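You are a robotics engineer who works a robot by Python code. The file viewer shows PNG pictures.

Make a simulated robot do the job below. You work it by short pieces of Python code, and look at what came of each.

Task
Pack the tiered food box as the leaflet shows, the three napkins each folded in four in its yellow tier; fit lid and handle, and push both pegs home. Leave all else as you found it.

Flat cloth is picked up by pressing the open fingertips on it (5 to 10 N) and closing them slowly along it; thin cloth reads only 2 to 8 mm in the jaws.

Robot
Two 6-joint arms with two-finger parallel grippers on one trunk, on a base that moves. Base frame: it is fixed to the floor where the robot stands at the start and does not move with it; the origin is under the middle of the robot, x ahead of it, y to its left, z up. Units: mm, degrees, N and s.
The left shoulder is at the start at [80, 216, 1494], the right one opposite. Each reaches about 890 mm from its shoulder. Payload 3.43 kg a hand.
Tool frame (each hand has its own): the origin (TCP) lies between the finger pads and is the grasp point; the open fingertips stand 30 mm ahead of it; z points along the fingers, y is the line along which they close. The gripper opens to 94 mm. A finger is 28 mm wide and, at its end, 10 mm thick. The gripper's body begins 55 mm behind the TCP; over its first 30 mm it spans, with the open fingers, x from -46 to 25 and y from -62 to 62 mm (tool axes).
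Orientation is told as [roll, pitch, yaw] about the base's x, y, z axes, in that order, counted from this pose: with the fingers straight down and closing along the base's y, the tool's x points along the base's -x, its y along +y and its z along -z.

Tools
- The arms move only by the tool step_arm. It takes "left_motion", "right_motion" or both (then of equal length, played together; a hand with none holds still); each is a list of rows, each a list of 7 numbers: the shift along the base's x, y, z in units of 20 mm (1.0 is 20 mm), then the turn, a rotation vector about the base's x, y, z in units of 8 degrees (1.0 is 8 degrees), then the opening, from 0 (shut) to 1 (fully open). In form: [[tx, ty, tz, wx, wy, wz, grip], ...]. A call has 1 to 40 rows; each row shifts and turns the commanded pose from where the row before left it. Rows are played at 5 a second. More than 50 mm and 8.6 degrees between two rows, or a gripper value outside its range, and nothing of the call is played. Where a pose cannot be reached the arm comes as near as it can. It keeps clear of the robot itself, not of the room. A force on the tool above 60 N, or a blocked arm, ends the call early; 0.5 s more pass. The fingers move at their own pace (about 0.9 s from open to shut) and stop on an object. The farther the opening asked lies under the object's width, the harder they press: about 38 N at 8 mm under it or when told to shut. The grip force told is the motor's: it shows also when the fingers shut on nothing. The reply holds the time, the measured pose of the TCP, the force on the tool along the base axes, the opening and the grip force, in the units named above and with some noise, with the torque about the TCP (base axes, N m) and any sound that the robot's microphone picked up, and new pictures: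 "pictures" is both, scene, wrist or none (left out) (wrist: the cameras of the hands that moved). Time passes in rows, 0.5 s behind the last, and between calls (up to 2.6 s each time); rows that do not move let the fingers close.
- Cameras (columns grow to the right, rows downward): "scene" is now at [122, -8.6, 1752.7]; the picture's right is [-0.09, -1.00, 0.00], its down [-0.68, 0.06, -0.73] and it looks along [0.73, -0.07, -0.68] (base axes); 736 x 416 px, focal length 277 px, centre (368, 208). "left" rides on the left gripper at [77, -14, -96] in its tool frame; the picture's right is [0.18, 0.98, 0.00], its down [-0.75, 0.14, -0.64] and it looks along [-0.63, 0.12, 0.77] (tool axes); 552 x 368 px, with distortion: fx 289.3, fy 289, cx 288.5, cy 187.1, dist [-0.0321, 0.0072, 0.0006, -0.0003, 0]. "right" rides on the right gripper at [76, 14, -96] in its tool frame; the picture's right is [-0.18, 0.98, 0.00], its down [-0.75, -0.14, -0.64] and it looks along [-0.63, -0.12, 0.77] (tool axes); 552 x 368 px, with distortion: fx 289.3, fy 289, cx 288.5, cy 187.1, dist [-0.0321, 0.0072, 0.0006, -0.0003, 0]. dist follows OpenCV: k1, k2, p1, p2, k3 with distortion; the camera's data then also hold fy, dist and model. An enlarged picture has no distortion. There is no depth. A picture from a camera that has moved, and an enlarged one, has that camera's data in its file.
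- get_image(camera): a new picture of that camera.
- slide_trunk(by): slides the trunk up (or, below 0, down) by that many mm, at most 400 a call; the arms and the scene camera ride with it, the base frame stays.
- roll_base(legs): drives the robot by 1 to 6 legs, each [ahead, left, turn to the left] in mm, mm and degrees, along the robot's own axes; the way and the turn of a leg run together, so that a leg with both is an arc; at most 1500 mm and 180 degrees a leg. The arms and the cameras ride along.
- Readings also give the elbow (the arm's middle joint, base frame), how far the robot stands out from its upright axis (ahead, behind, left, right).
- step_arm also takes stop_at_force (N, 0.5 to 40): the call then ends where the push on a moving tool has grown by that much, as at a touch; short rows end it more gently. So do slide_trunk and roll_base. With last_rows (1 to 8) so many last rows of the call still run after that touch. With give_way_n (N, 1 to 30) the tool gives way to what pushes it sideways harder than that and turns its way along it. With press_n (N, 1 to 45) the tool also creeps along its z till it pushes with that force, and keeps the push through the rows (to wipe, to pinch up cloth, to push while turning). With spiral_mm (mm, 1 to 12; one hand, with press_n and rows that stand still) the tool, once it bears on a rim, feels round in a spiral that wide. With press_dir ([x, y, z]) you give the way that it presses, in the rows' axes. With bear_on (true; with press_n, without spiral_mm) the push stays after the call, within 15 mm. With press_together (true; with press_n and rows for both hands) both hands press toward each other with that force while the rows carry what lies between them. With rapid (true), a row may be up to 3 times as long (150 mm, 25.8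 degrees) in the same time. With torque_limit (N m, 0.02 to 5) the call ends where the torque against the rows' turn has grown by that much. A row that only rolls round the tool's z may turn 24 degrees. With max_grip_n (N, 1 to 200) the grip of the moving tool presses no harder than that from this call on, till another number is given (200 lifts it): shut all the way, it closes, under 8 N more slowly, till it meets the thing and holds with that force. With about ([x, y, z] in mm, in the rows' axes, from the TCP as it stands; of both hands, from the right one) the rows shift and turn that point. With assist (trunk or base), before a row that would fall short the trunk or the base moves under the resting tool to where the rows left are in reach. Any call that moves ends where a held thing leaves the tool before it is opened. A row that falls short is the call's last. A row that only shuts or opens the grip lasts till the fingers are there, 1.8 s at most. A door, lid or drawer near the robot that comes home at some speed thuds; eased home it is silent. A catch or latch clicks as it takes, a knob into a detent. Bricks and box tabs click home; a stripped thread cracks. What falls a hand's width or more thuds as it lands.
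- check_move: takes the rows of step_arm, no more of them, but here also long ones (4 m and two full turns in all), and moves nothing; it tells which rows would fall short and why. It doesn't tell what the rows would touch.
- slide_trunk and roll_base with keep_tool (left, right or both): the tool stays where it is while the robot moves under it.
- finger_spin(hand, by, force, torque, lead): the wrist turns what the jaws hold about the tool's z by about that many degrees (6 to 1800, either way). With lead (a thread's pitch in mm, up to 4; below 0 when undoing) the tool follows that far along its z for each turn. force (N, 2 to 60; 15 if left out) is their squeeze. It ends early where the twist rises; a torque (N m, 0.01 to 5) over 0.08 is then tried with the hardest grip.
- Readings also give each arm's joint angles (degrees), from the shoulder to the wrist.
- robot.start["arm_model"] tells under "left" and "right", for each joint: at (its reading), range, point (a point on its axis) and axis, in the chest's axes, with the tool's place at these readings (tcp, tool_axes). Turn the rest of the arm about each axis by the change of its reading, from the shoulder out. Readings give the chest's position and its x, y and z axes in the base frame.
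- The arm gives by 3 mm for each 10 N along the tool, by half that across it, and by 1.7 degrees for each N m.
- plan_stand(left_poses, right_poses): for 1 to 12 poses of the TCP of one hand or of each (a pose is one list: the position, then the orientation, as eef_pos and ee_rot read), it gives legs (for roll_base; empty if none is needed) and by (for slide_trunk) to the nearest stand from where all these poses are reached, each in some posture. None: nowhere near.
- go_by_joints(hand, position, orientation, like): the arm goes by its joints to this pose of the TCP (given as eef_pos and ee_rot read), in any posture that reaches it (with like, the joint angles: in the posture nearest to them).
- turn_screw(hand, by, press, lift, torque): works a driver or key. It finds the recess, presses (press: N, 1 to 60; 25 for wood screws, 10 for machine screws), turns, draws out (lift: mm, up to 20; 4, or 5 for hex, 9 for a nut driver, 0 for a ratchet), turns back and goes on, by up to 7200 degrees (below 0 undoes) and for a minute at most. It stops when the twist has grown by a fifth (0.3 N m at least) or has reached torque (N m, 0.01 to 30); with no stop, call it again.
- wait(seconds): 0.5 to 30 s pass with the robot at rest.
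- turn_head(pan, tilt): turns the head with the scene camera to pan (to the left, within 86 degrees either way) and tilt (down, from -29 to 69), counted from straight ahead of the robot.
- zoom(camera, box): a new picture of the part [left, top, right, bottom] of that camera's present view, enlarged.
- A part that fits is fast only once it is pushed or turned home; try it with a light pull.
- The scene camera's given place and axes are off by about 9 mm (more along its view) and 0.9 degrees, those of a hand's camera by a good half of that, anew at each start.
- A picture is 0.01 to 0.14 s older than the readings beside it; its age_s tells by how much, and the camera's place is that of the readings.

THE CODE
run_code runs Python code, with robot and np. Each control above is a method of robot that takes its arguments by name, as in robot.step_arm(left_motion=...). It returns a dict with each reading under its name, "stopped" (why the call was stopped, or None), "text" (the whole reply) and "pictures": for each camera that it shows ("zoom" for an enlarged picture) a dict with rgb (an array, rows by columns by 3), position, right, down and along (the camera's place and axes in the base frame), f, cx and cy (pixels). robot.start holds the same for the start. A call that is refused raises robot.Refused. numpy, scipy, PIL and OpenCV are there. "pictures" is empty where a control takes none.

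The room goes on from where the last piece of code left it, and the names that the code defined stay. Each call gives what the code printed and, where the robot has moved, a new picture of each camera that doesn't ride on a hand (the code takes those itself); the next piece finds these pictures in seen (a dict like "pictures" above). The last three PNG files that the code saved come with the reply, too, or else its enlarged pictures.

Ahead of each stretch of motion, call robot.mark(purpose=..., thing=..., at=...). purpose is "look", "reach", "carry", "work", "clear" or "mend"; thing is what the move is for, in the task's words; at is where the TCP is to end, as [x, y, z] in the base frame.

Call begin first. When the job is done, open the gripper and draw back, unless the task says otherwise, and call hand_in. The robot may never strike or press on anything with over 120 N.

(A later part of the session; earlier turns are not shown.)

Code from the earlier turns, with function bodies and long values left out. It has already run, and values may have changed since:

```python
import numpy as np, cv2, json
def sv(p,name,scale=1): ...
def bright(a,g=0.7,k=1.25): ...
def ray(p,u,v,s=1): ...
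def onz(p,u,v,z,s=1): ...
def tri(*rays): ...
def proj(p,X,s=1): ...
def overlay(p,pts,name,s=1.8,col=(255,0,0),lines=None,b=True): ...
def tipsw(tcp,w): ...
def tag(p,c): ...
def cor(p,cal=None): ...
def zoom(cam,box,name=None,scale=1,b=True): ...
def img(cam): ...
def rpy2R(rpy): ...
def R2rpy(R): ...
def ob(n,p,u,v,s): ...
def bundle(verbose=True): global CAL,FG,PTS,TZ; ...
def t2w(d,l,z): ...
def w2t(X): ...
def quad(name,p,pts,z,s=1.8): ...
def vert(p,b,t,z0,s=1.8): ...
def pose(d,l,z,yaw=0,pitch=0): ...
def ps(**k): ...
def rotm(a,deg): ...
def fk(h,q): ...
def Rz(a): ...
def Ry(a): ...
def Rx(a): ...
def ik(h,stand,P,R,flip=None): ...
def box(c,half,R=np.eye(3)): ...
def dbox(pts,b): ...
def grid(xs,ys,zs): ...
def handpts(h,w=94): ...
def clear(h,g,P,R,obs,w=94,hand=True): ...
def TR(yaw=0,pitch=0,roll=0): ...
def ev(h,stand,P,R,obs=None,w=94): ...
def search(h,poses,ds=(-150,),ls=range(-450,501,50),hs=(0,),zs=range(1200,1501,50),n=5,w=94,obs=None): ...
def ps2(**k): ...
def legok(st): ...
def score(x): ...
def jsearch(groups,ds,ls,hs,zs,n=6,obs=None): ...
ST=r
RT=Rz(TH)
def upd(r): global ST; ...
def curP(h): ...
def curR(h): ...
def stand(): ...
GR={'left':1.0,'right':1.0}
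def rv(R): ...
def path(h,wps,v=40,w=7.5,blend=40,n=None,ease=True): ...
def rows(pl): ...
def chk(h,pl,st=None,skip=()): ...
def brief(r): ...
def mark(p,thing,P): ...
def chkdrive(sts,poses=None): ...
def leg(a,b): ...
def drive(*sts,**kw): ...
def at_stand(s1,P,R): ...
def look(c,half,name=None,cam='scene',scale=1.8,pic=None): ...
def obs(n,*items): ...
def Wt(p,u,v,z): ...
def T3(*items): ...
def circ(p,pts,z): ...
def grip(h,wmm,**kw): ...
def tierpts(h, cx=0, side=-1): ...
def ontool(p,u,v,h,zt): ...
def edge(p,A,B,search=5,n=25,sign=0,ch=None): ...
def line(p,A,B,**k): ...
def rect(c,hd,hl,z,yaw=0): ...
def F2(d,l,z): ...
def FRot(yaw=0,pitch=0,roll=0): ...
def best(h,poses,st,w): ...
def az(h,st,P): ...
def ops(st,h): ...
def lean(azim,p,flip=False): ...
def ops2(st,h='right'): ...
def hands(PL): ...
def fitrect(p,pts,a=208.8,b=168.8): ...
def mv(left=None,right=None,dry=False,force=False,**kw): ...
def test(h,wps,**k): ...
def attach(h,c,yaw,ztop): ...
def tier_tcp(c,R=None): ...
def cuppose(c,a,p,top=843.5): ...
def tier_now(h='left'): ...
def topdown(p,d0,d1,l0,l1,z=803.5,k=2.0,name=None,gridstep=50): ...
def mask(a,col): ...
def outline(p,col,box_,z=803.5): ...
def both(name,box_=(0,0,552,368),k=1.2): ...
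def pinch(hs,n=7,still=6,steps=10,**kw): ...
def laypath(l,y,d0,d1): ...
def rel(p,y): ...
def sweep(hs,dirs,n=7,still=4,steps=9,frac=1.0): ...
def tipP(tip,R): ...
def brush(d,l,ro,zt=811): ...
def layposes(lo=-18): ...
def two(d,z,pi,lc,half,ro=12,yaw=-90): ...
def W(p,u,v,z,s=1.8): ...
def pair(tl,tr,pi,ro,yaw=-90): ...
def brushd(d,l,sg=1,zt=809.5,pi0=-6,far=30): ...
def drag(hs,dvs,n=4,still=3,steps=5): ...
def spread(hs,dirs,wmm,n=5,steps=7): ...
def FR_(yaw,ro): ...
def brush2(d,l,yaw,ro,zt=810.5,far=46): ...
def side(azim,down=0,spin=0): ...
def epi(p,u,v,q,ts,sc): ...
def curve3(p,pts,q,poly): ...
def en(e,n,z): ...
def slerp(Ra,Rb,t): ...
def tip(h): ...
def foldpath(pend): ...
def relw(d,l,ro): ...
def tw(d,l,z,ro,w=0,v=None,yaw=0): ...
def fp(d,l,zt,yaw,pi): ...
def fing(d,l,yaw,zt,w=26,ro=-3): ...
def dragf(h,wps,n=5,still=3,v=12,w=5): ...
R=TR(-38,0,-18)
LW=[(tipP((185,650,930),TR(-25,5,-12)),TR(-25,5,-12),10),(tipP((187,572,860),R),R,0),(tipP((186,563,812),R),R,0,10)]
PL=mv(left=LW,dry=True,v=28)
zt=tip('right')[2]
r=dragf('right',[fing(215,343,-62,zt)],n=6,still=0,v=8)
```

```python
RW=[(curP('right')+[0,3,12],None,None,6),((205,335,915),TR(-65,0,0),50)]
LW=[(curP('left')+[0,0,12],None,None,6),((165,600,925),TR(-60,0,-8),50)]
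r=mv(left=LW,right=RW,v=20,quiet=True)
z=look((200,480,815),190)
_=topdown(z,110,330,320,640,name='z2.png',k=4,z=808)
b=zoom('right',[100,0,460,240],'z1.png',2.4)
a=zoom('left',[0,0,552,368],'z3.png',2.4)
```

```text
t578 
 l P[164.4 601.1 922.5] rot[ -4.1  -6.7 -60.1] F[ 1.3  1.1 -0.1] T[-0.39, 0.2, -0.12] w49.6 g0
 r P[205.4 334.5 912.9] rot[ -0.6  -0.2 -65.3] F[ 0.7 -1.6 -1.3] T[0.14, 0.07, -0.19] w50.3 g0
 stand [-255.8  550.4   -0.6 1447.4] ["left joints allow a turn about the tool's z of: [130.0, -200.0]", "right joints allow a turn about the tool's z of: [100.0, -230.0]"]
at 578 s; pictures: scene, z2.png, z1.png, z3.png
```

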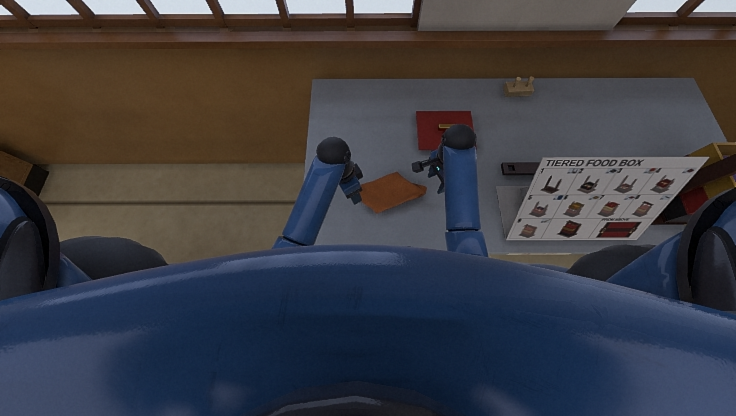

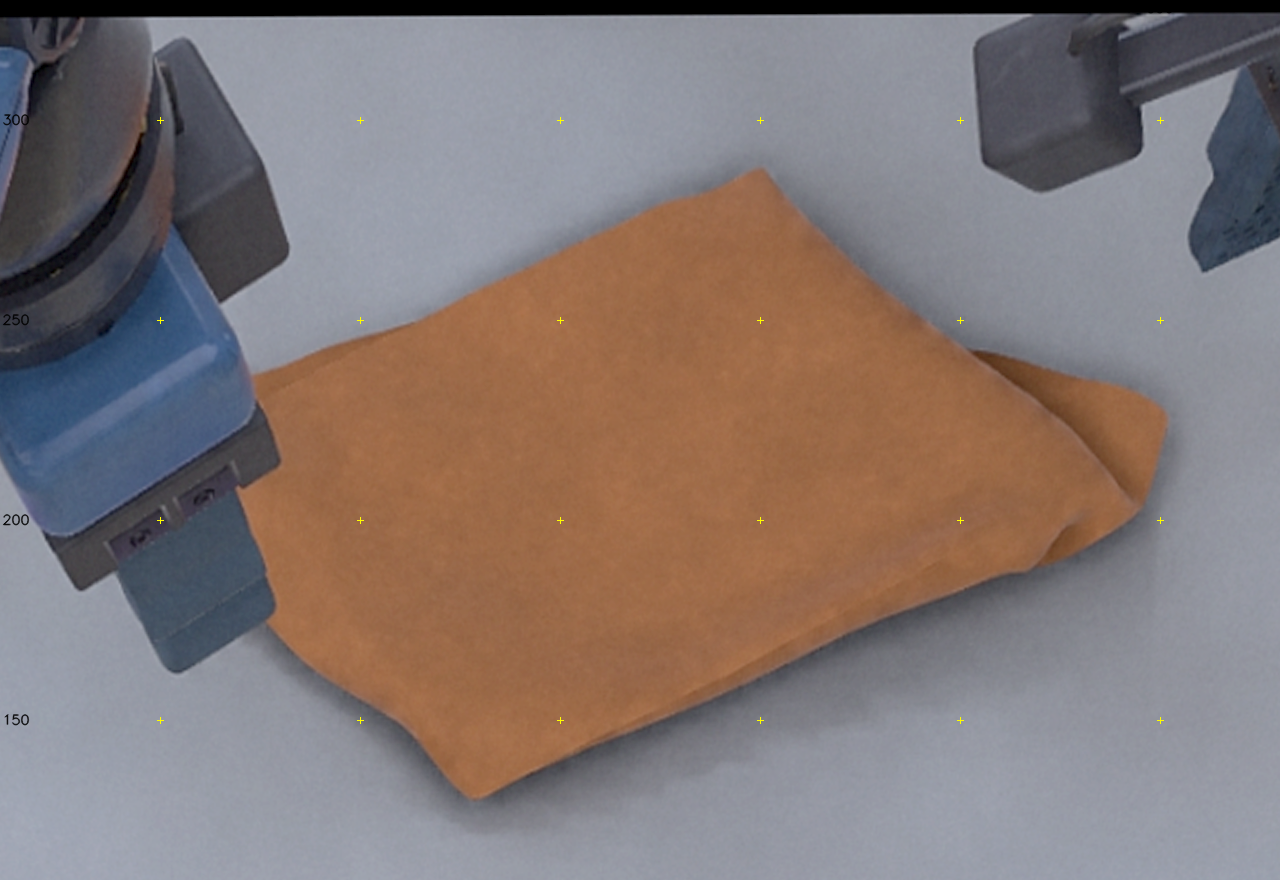

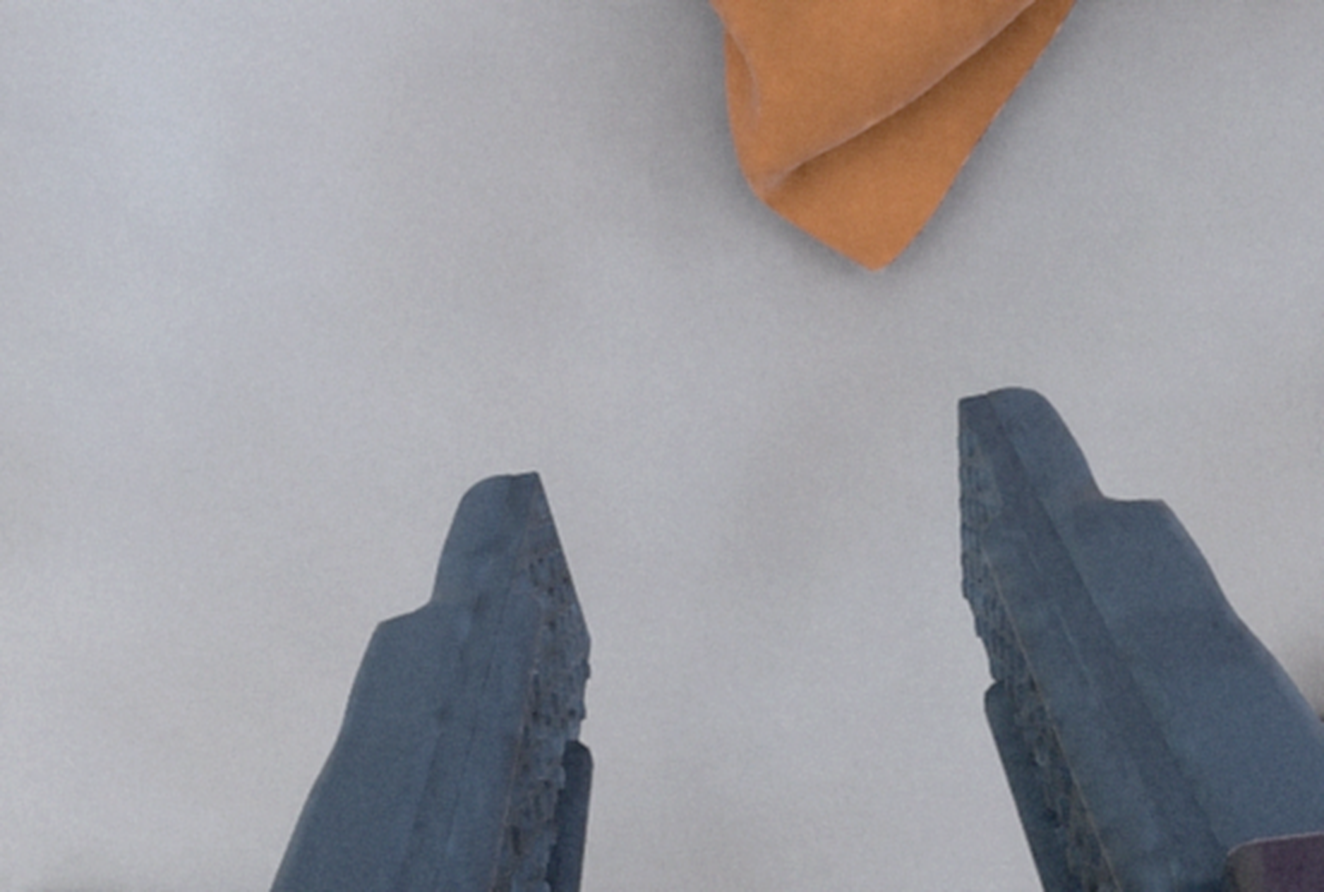

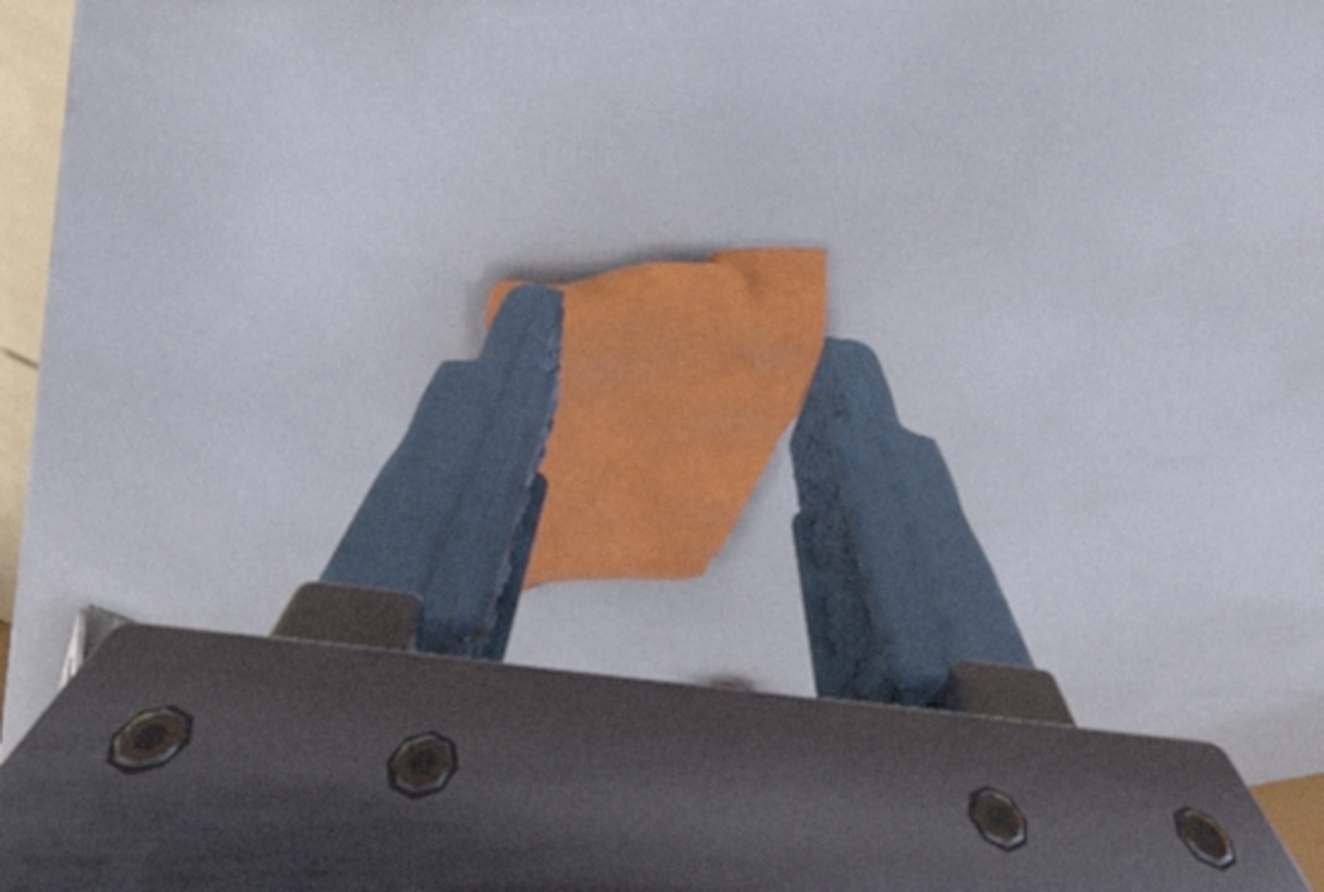

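```python
Rl=FR_(-68,1.4); Rr=FR_(-8,1.4)
LW=[((149,522,875),Rl,48),((146.7,515.7,833.5),Rl,48,9)]
RW=[((217,360,875),Rr,48),((219,365.3,833.5),Rr,48,9)]
PL=mv(left=LW,right=RW,dry=True,v=22); print(hands(PL))
mark('mend','orange napkin',RW[-1][0])
r=mv(left=LW,right=RW,v=22,quiet=True)
a,b=both('c1.png')
```

```text
left rows 13 clear (30, 'table', 13) margin 14 D 575 qend [-38.0, 8.0, 0.0, 78.0, -1.0, -86.0, -29.0]
right rows 13 clear (30, 'table', 13) margin 13 D 570 qend [-4.0, 7.0, 0.0, 80.0, 1.0, -87.0, 12.0]
every row is in reach
(47, 13)
t581 
 l P[147.5 515.6 833.3] rot[  1.1  -0.1 -67.6] F[0.5 1.1 0. ] T[-0.16, 0.22, -0.01] w49.6 g0
 r P[219.  365.2 834.2] rot[ 1.6  0.  -7.7] F[ 1.4 -1.2  1.3] T[0.07, 0.1, 0.17] w47.4 g0
 stand [-255.8  550.6   -0.6 1447.5] ["left joints allow a turn about the tool's z of: [140.0, -200.0]", "right joints allow a turn about the tool's z of: [160.0, -180.0]"]
at 581 s; pictures: scene, c1.png
```

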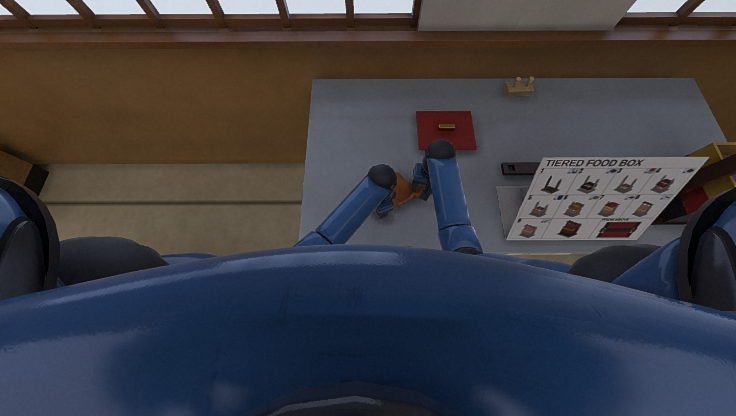

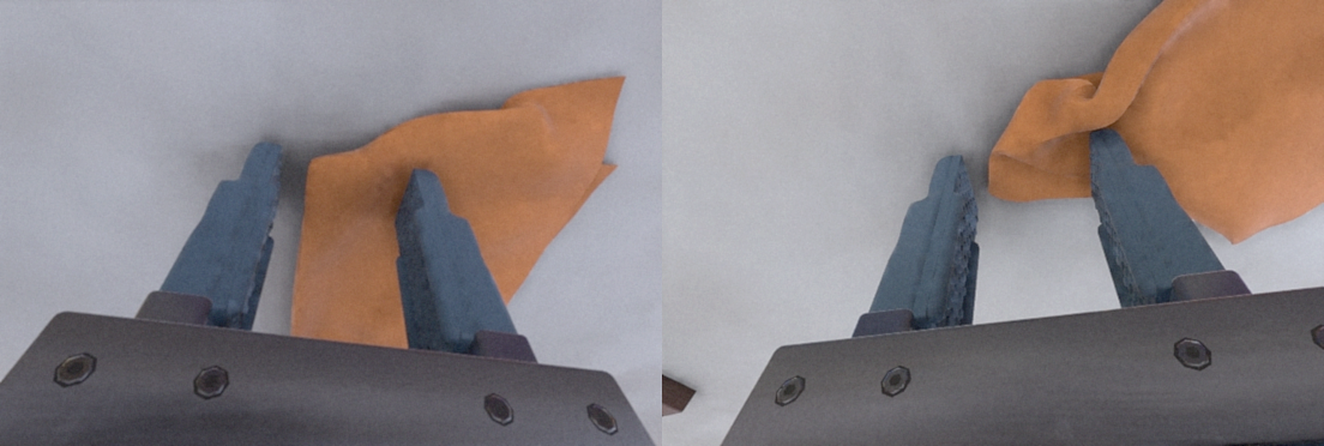

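```python
def sweep(hs,dirs,n=7,still=4,steps=8,frac=1.0):
    "close while the finger on the side 'dir' stays where it is; the last step is a big one, so that it is not left out"
    a={}
    for h,dv in zip(hs,dirs):
        g=GR[h]; w=ST[h+'_grip_width']; s=RT@np.array([*dv,0.])*frac*(w-2)/2/(steps+2)/20; s=[*map(float,s),0,0,0]
        a[h+'_motion']=[[0,0,0,0,0,0,g]]*still+[s+[float(x)] for x in np.linspace(g,13/94,steps+1)[1:]]+[s+[0]]*2+[[0,0,0,0,0,0,0]]*3; GR[h]=0
    r=upd(robot.step_arm(**a,press_n=n,max_grip_n=200)); brief(r); return r
r=sweep(['left','right'],[(0.93,0.37),(0.14,0.99)])
a,b=both('c1.png')
```

```text
t585 
 l P[169.4 523.7 832. ] rot[  1.4  -0.1 -67.7] F[-1.2 -0.3  7.5] T[-0.01, 0.32, -0.03] w4.4 g6
 r P[221.2 387.6 832.2] rot[ 1.9 -0.3 -7.7] F[ 0.6 -2.1  5.2] T[0.26, -0.13, -0.1] w2.2 g38
 stand [-257.6  550.7   -0.6 1447.4] ["left joints allow a turn about the tool's z of: [140.0, -200.0]", "right joints allow a turn about the tool's z of: [150.0, -180.0]"]
at 585 s; pictures: scene, c1.png
```

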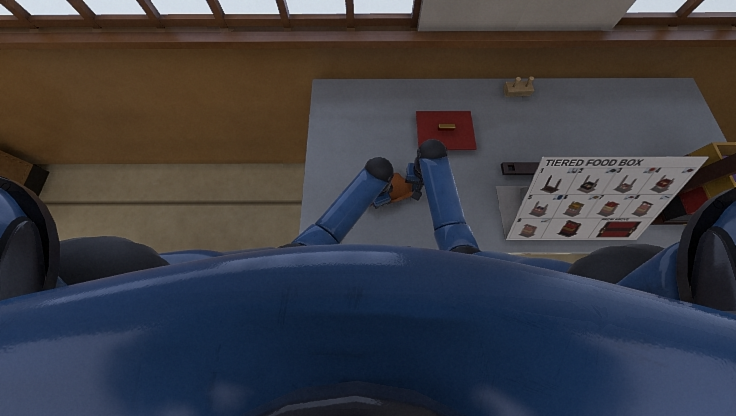

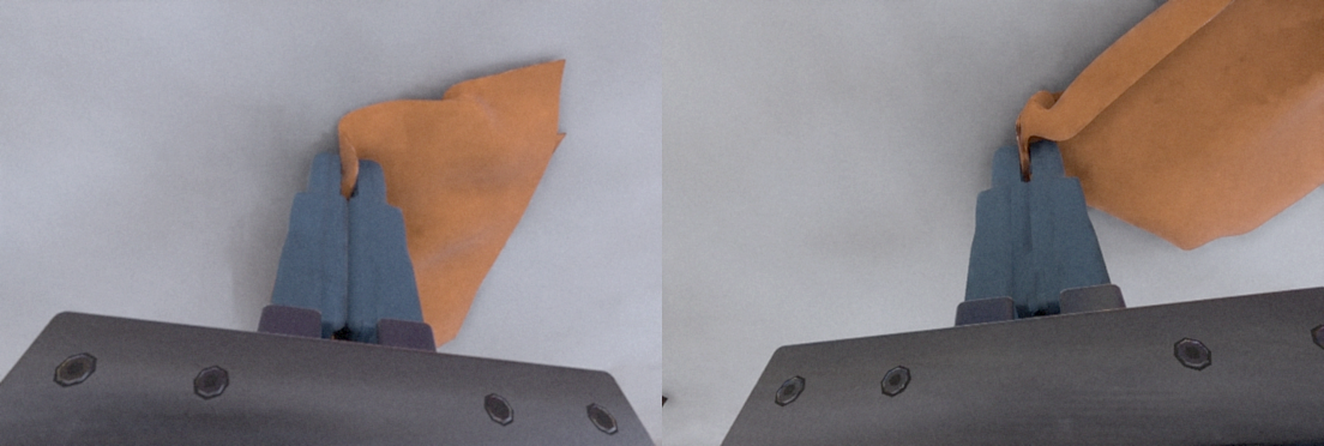

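```python
l_,r_=pair((270,630,1072),(270,455,1072),20,12)
print(ev('left',stand(),*l_,w=0),ev('right',stand(),*r_,w=0))
Rl1=TR(-76,4,-6); Rr1=TR(-45,4,6)
LW=[(curP('left')+[0,0,10],None,0,4),(tipP((210,565,920),Rl1),Rl1,0),(*l_,0)]
RW=[(curP('right')+[0,0,10],None,0,4),(tipP((238,405,920),Rr1),Rr1,0),(*r_,0)]
PL=mv(left=LW,right=RW,dry=True,v=18); print(hands(PL))
mark('mend','orange napkin',r_[0])
r=mv(left=LW,right=RW,v=18,quiet=True)
a,b=both('c1.png')
z=look((270,545,980),230,'z2.png')
```

```text
{'q': [-13.0, 13.0, 0.0, 120.0, 7.0, -110.0, -71.0], 'm': 5, 'c': 231, 'k': 'table', 'D': 408} {'q': [-12.0, 13.0, 0.0, 119.0, 8.0, -110.0, 108.0], 'm': 5, 'c': 231, 'k': 'table', 'D': 410}
left rows 21 clear (29, 'table', 0) margin 5 D 586 qend [-13.0, 13.0, 0.0, 120.0, 7.0, -110.0, -71.0]
right rows 21 clear (29, 'table', 0) margin 5 D 574 qend [-12.0, 13.0, 0.0, 119.0, 8.0, -110.0, 108.0]
every row is in reach
(29, 0)
t590 
 l P[ 259.7  633.8 1095.9] rot[ 19.9 -12.1 -90.5] F[ 1.6 -8.2 -1.1] T[-0.3, 0.28, -0.37] w3.0 g38
 r P[ 260.3  452.3 1097.3] rot[ 19.6  12.8 -89.6] F[ 0.   8.5 -2.1] T[0.13, -0.07, 0.15] w2.2 g38
 stand [-255.7  550.5   -0.6 1447.4] ["left joints allow a turn about the tool's z of: [100.0, -240.0]", "right joints allow a turn about the tool's z of: [60.0, -280.0]"]
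at 590 s; pictures: scene, c1.png, z2.png
```

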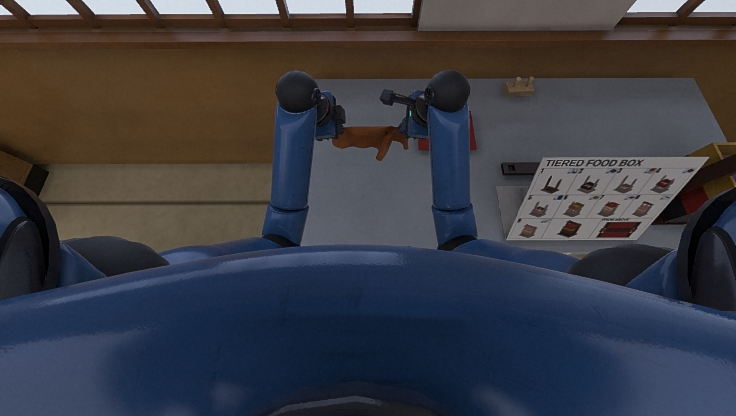

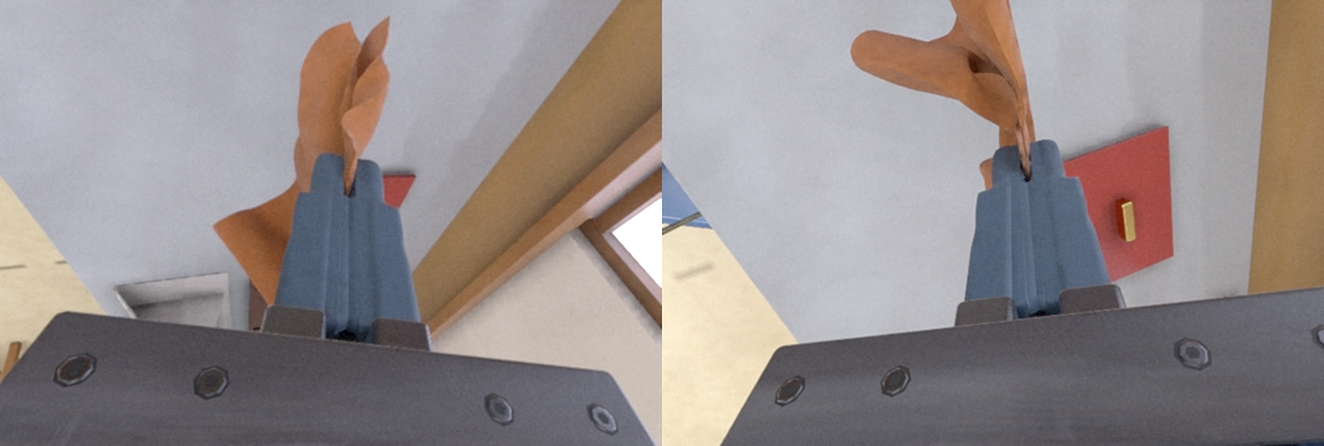

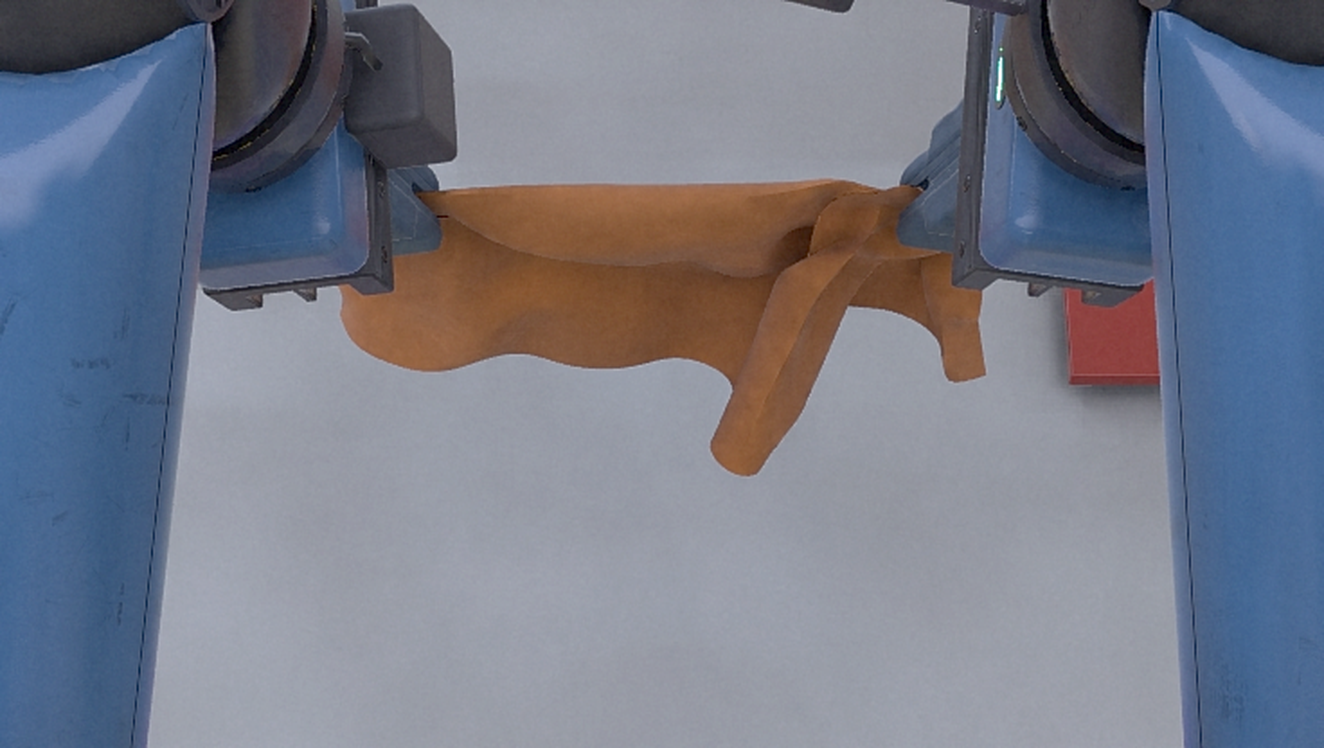

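```python
R=curR('right')
r=mv(right=[(curP('right')+np.array([0,-3,0])-R[:,2]*2,R,0)],v=2,hold=3,max_grip_n=1.5,quiet=True)
a,b=both('c1.png')
z=look((270,545,980),230,'z2.png')
```

```text
t592 
 l P[ 259.6  636.  1096.5] rot[ 19.8 -11.9 -90.2] F[ 0.6 -2.9 -1. ] T[-0.3, 0.12, -0.29] w3.0 g38
 r P[ 259.4  447.4 1098.3] rot[ 19.6  12.6 -90. ] F[ 0.9  4.7 -1.8] T[-0.26, 0.14, 0.13] w3.0 g4
 stand [-255.7  550.5   -0.6 1447.4] ["right joints allow a turn about the tool's z of: [60.0, -280.0]"]
at 594 s; pictures: scene, c1.png, z2.png
```

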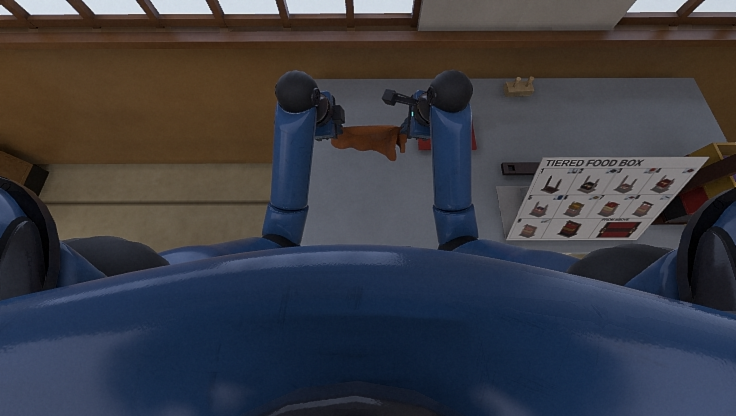

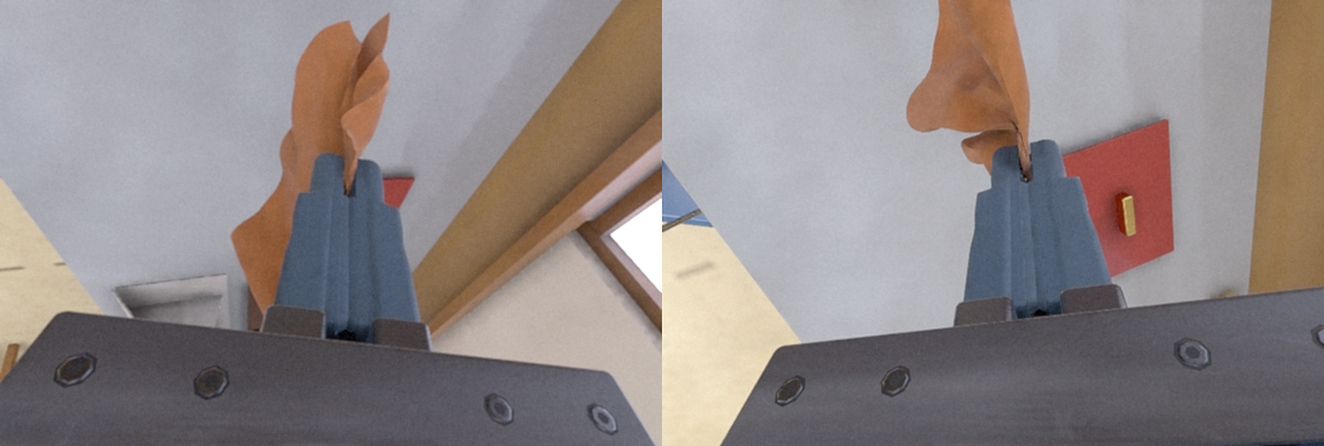

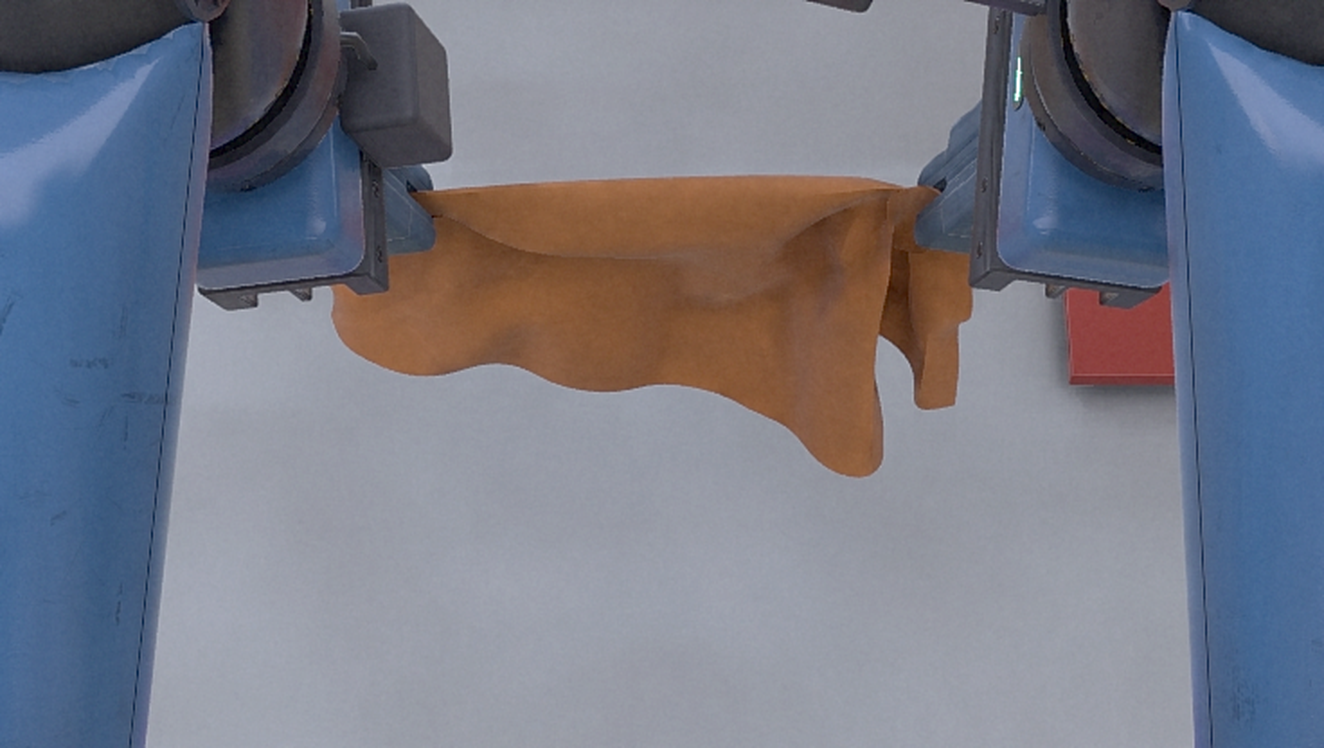

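```python
R=curR('right')
r=mv(right=[(curP('right')+np.array([0,-10,0])-R[:,2]*2,R,0)],v=2.5,hold=2,quiet=True)
a,b=both('c1.png')
z=look((270,545,980),230,'z2.png')
b2=zoom('right',[190,0,400,180],'z3.png',2.4)
```

```text
t595 
 l P[ 259.7  635.9 1096.5] rot[ 19.8 -11.9 -90.2] F[ 0.7 -2.9 -1.1] T[-0.3, 0.13, -0.3] w3.0 g38
 r P[ 259.1  436.9 1100.7] rot[ 19.7  12.7 -90.1] F[ 0.4  6.6 -2.3] T[-0.33, 0.13, 0.03] w2.6 g3
 stand [-255.7  550.5   -0.6 1447.4] ["right joints allow a turn about the tool's z of: [60.0, -270.0]"]
at 596 s; pictures: scene, c1.png, z2.png, z3.png
```

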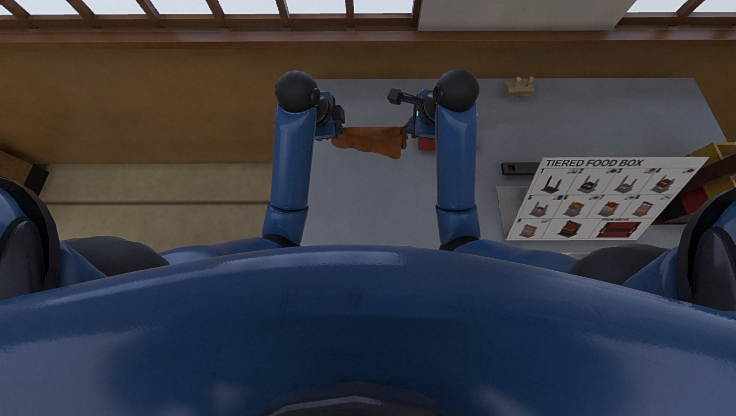

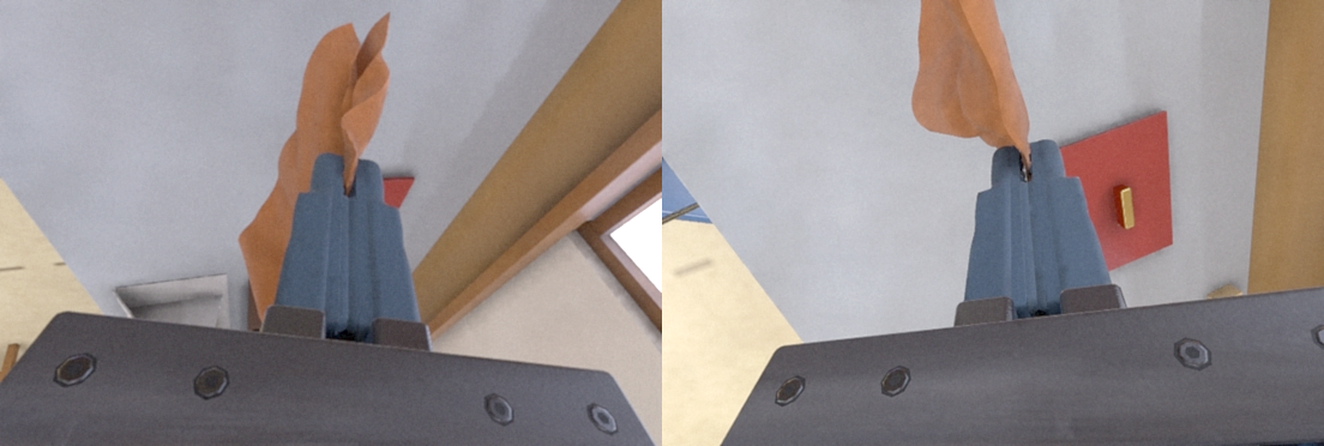

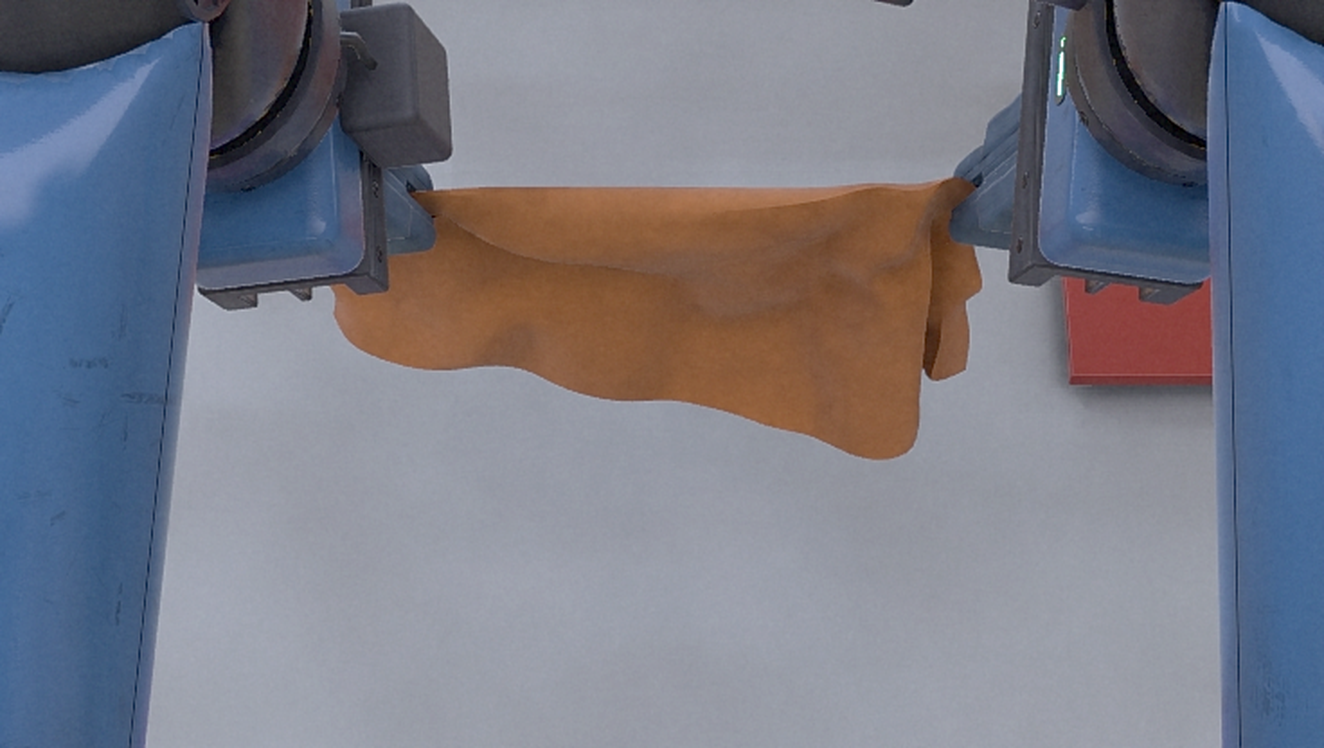

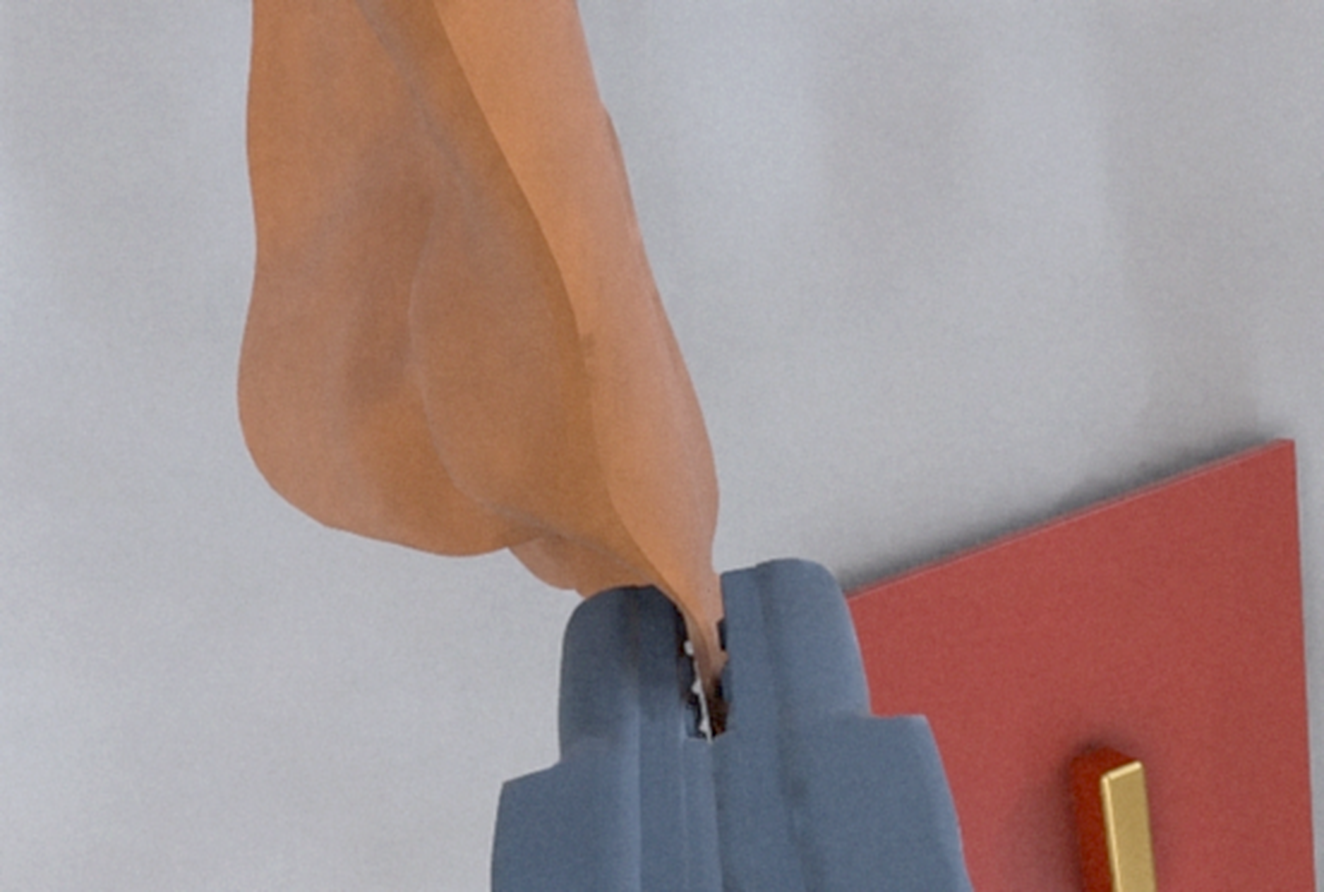

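```python
a2=zoom('left',[170,0,410,180],'z1.png',2.4)
print(T3((z,880,458),(b,(915-662)*2,110*2)), T3((z,880,458),(a,238*2,238*2)))
for uv in [(355,22),(388,14),(300,100),(280,170)]:
    print(uv,[Wt(a,uv[0]*2,uv[1]*2,zz).round(0).tolist() for zz in (850,900,950)])
z3=look((270,600,1020),90,'z2.png')
z4=look((270,470,1020),90,'z3.png')
```

```text
(array([235.7, 472. , 982.7]), [1.2, 1.2]) (array([238.7, 470.3, 976.7]), [0.4, 0.4])
(355, 22) [[352.0, 610.0, 850.0], [331.0, 629.0, 900.0], [309.0, 648.0, 950.0]]
(388, 14) [[382.0, 621.0, 850.0], [355.0, 638.0, 900.0], [329.0, 655.0, 950.0]]
(300, 100) [[313.0, 529.0, 850.0], [298.0, 561.0, 900.0], [283.0, 593.0, 950.0]]
(280, 170) [[302.0, 431.0, 850.0], [288.0, 478.0, 900.0], [275.0, 526.0, 950.0]]
at 596 s; pictures: z1.png, z2.png, z3.png
```

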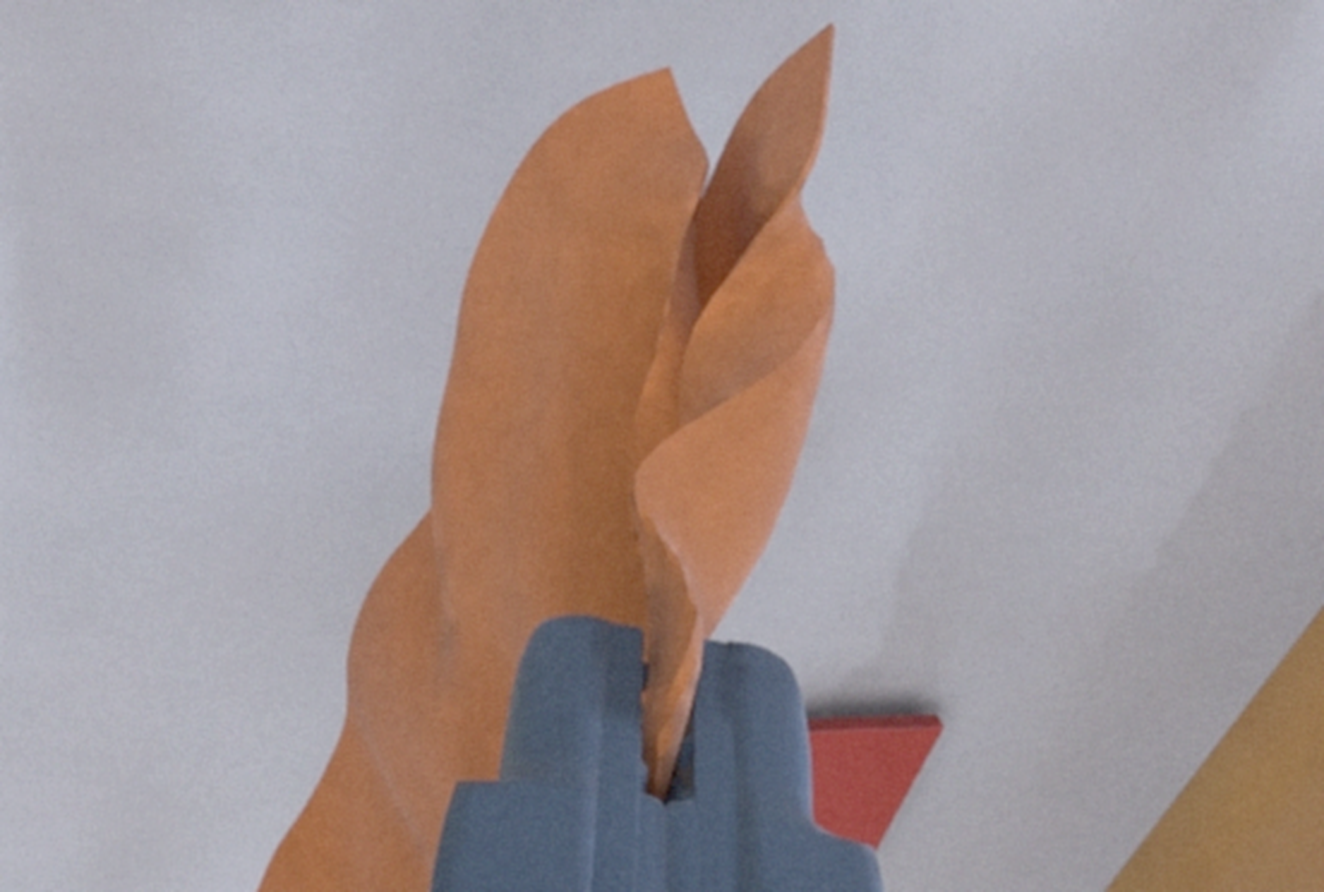

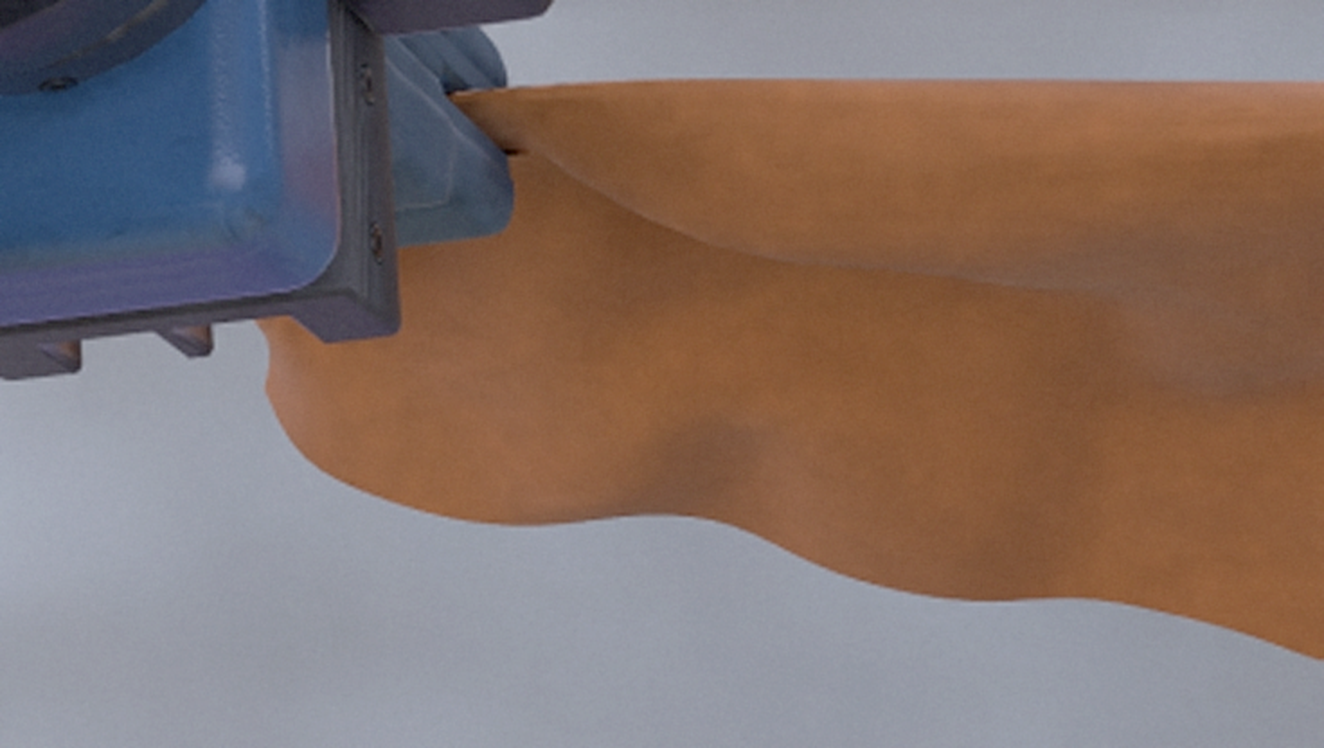

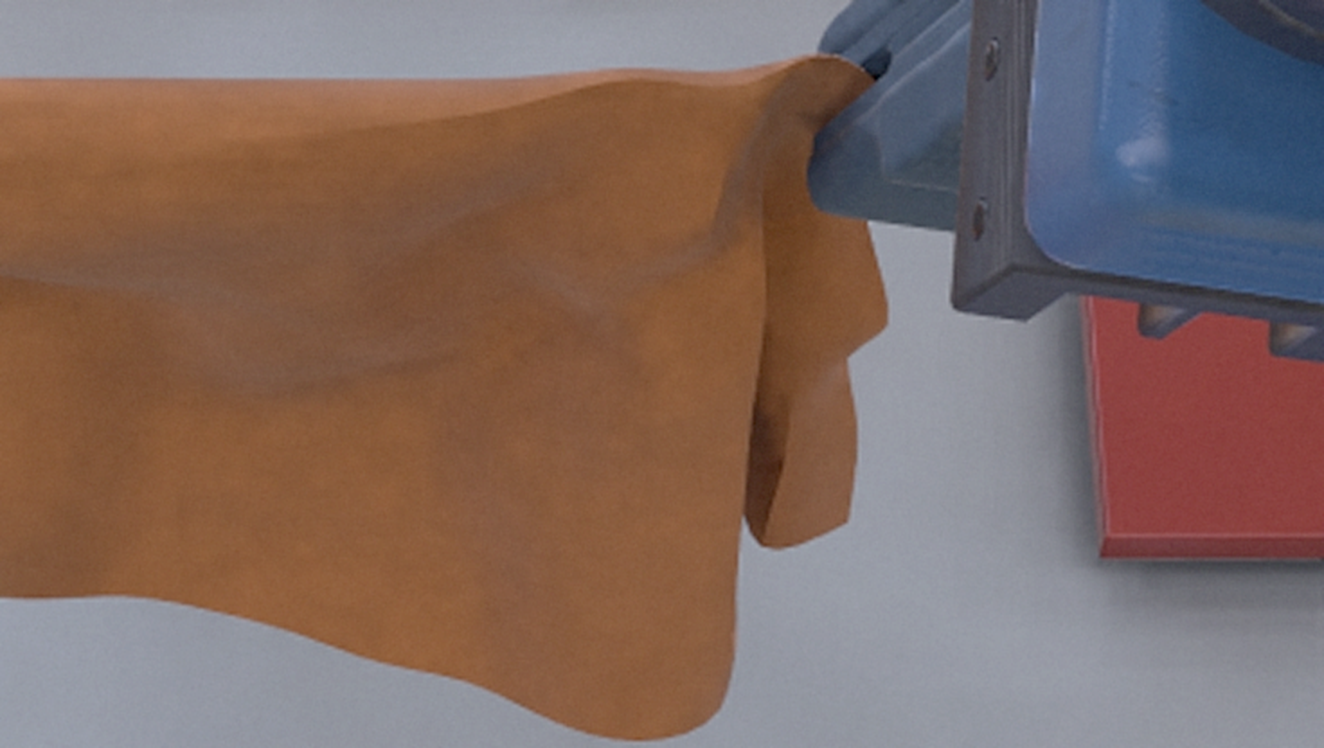

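```python
LW=[];RW=[]
for d,zt,pi in [(262,935,8),(215,868,12),(160,826,20),(138,815,24)]:
    l_,r_=pair((d,652,zt),(d,466,zt),pi,12); LW.append((*l_,0)); RW.append((*r_,0))
LW[0]=(*LW[0],22); RW[0]=(*RW[0],22)
mark('mend','orange napkin',RW[-1][0])
r=mv(left=LW,right=RW,v=13,blend=30)
a,b=both('c1.png')
z=look((200,560,803),220,'z2.png')
_=topdown(z,80,330,400,720,name='z3.png',k=4,z=808)
```

```text
left rows 22 clear (29, 'table', 22) margin 5 D 495 qend [-17.0, -19.0, 0.0, 104.0, 4.0, -58.0, -71.0]
right rows 22 clear (29, 'table', 22) margin 4 D 501 qend [-22.0, -18.0, 0.0, 103.0, 2.0, -58.0, 114.0]
t601 
 l P[125.8 657.5 841.3] rot[ 23.9 -12.1 -90. ] F[-0.4 -0.5  0.1] T[-0.19, -0.02, -0.14] w3.0 g37
 r P[124.9 459.9 841.3] rot[ 23.9  11.7 -89.7] F[0.2 0.3 1.4] T[-0.0, 0.03, 0.2] w2.6 g4
 stand [-256.2  550.6   -0.6 1447.4] ["left joints allow a turn about the tool's z of: [100.0, -240.0]", "right joints allow a turn about the tool's z of: [60.0, -280.0]"]
at 601 s; pictures: scene, c1.png, z2.png, z3.png
```

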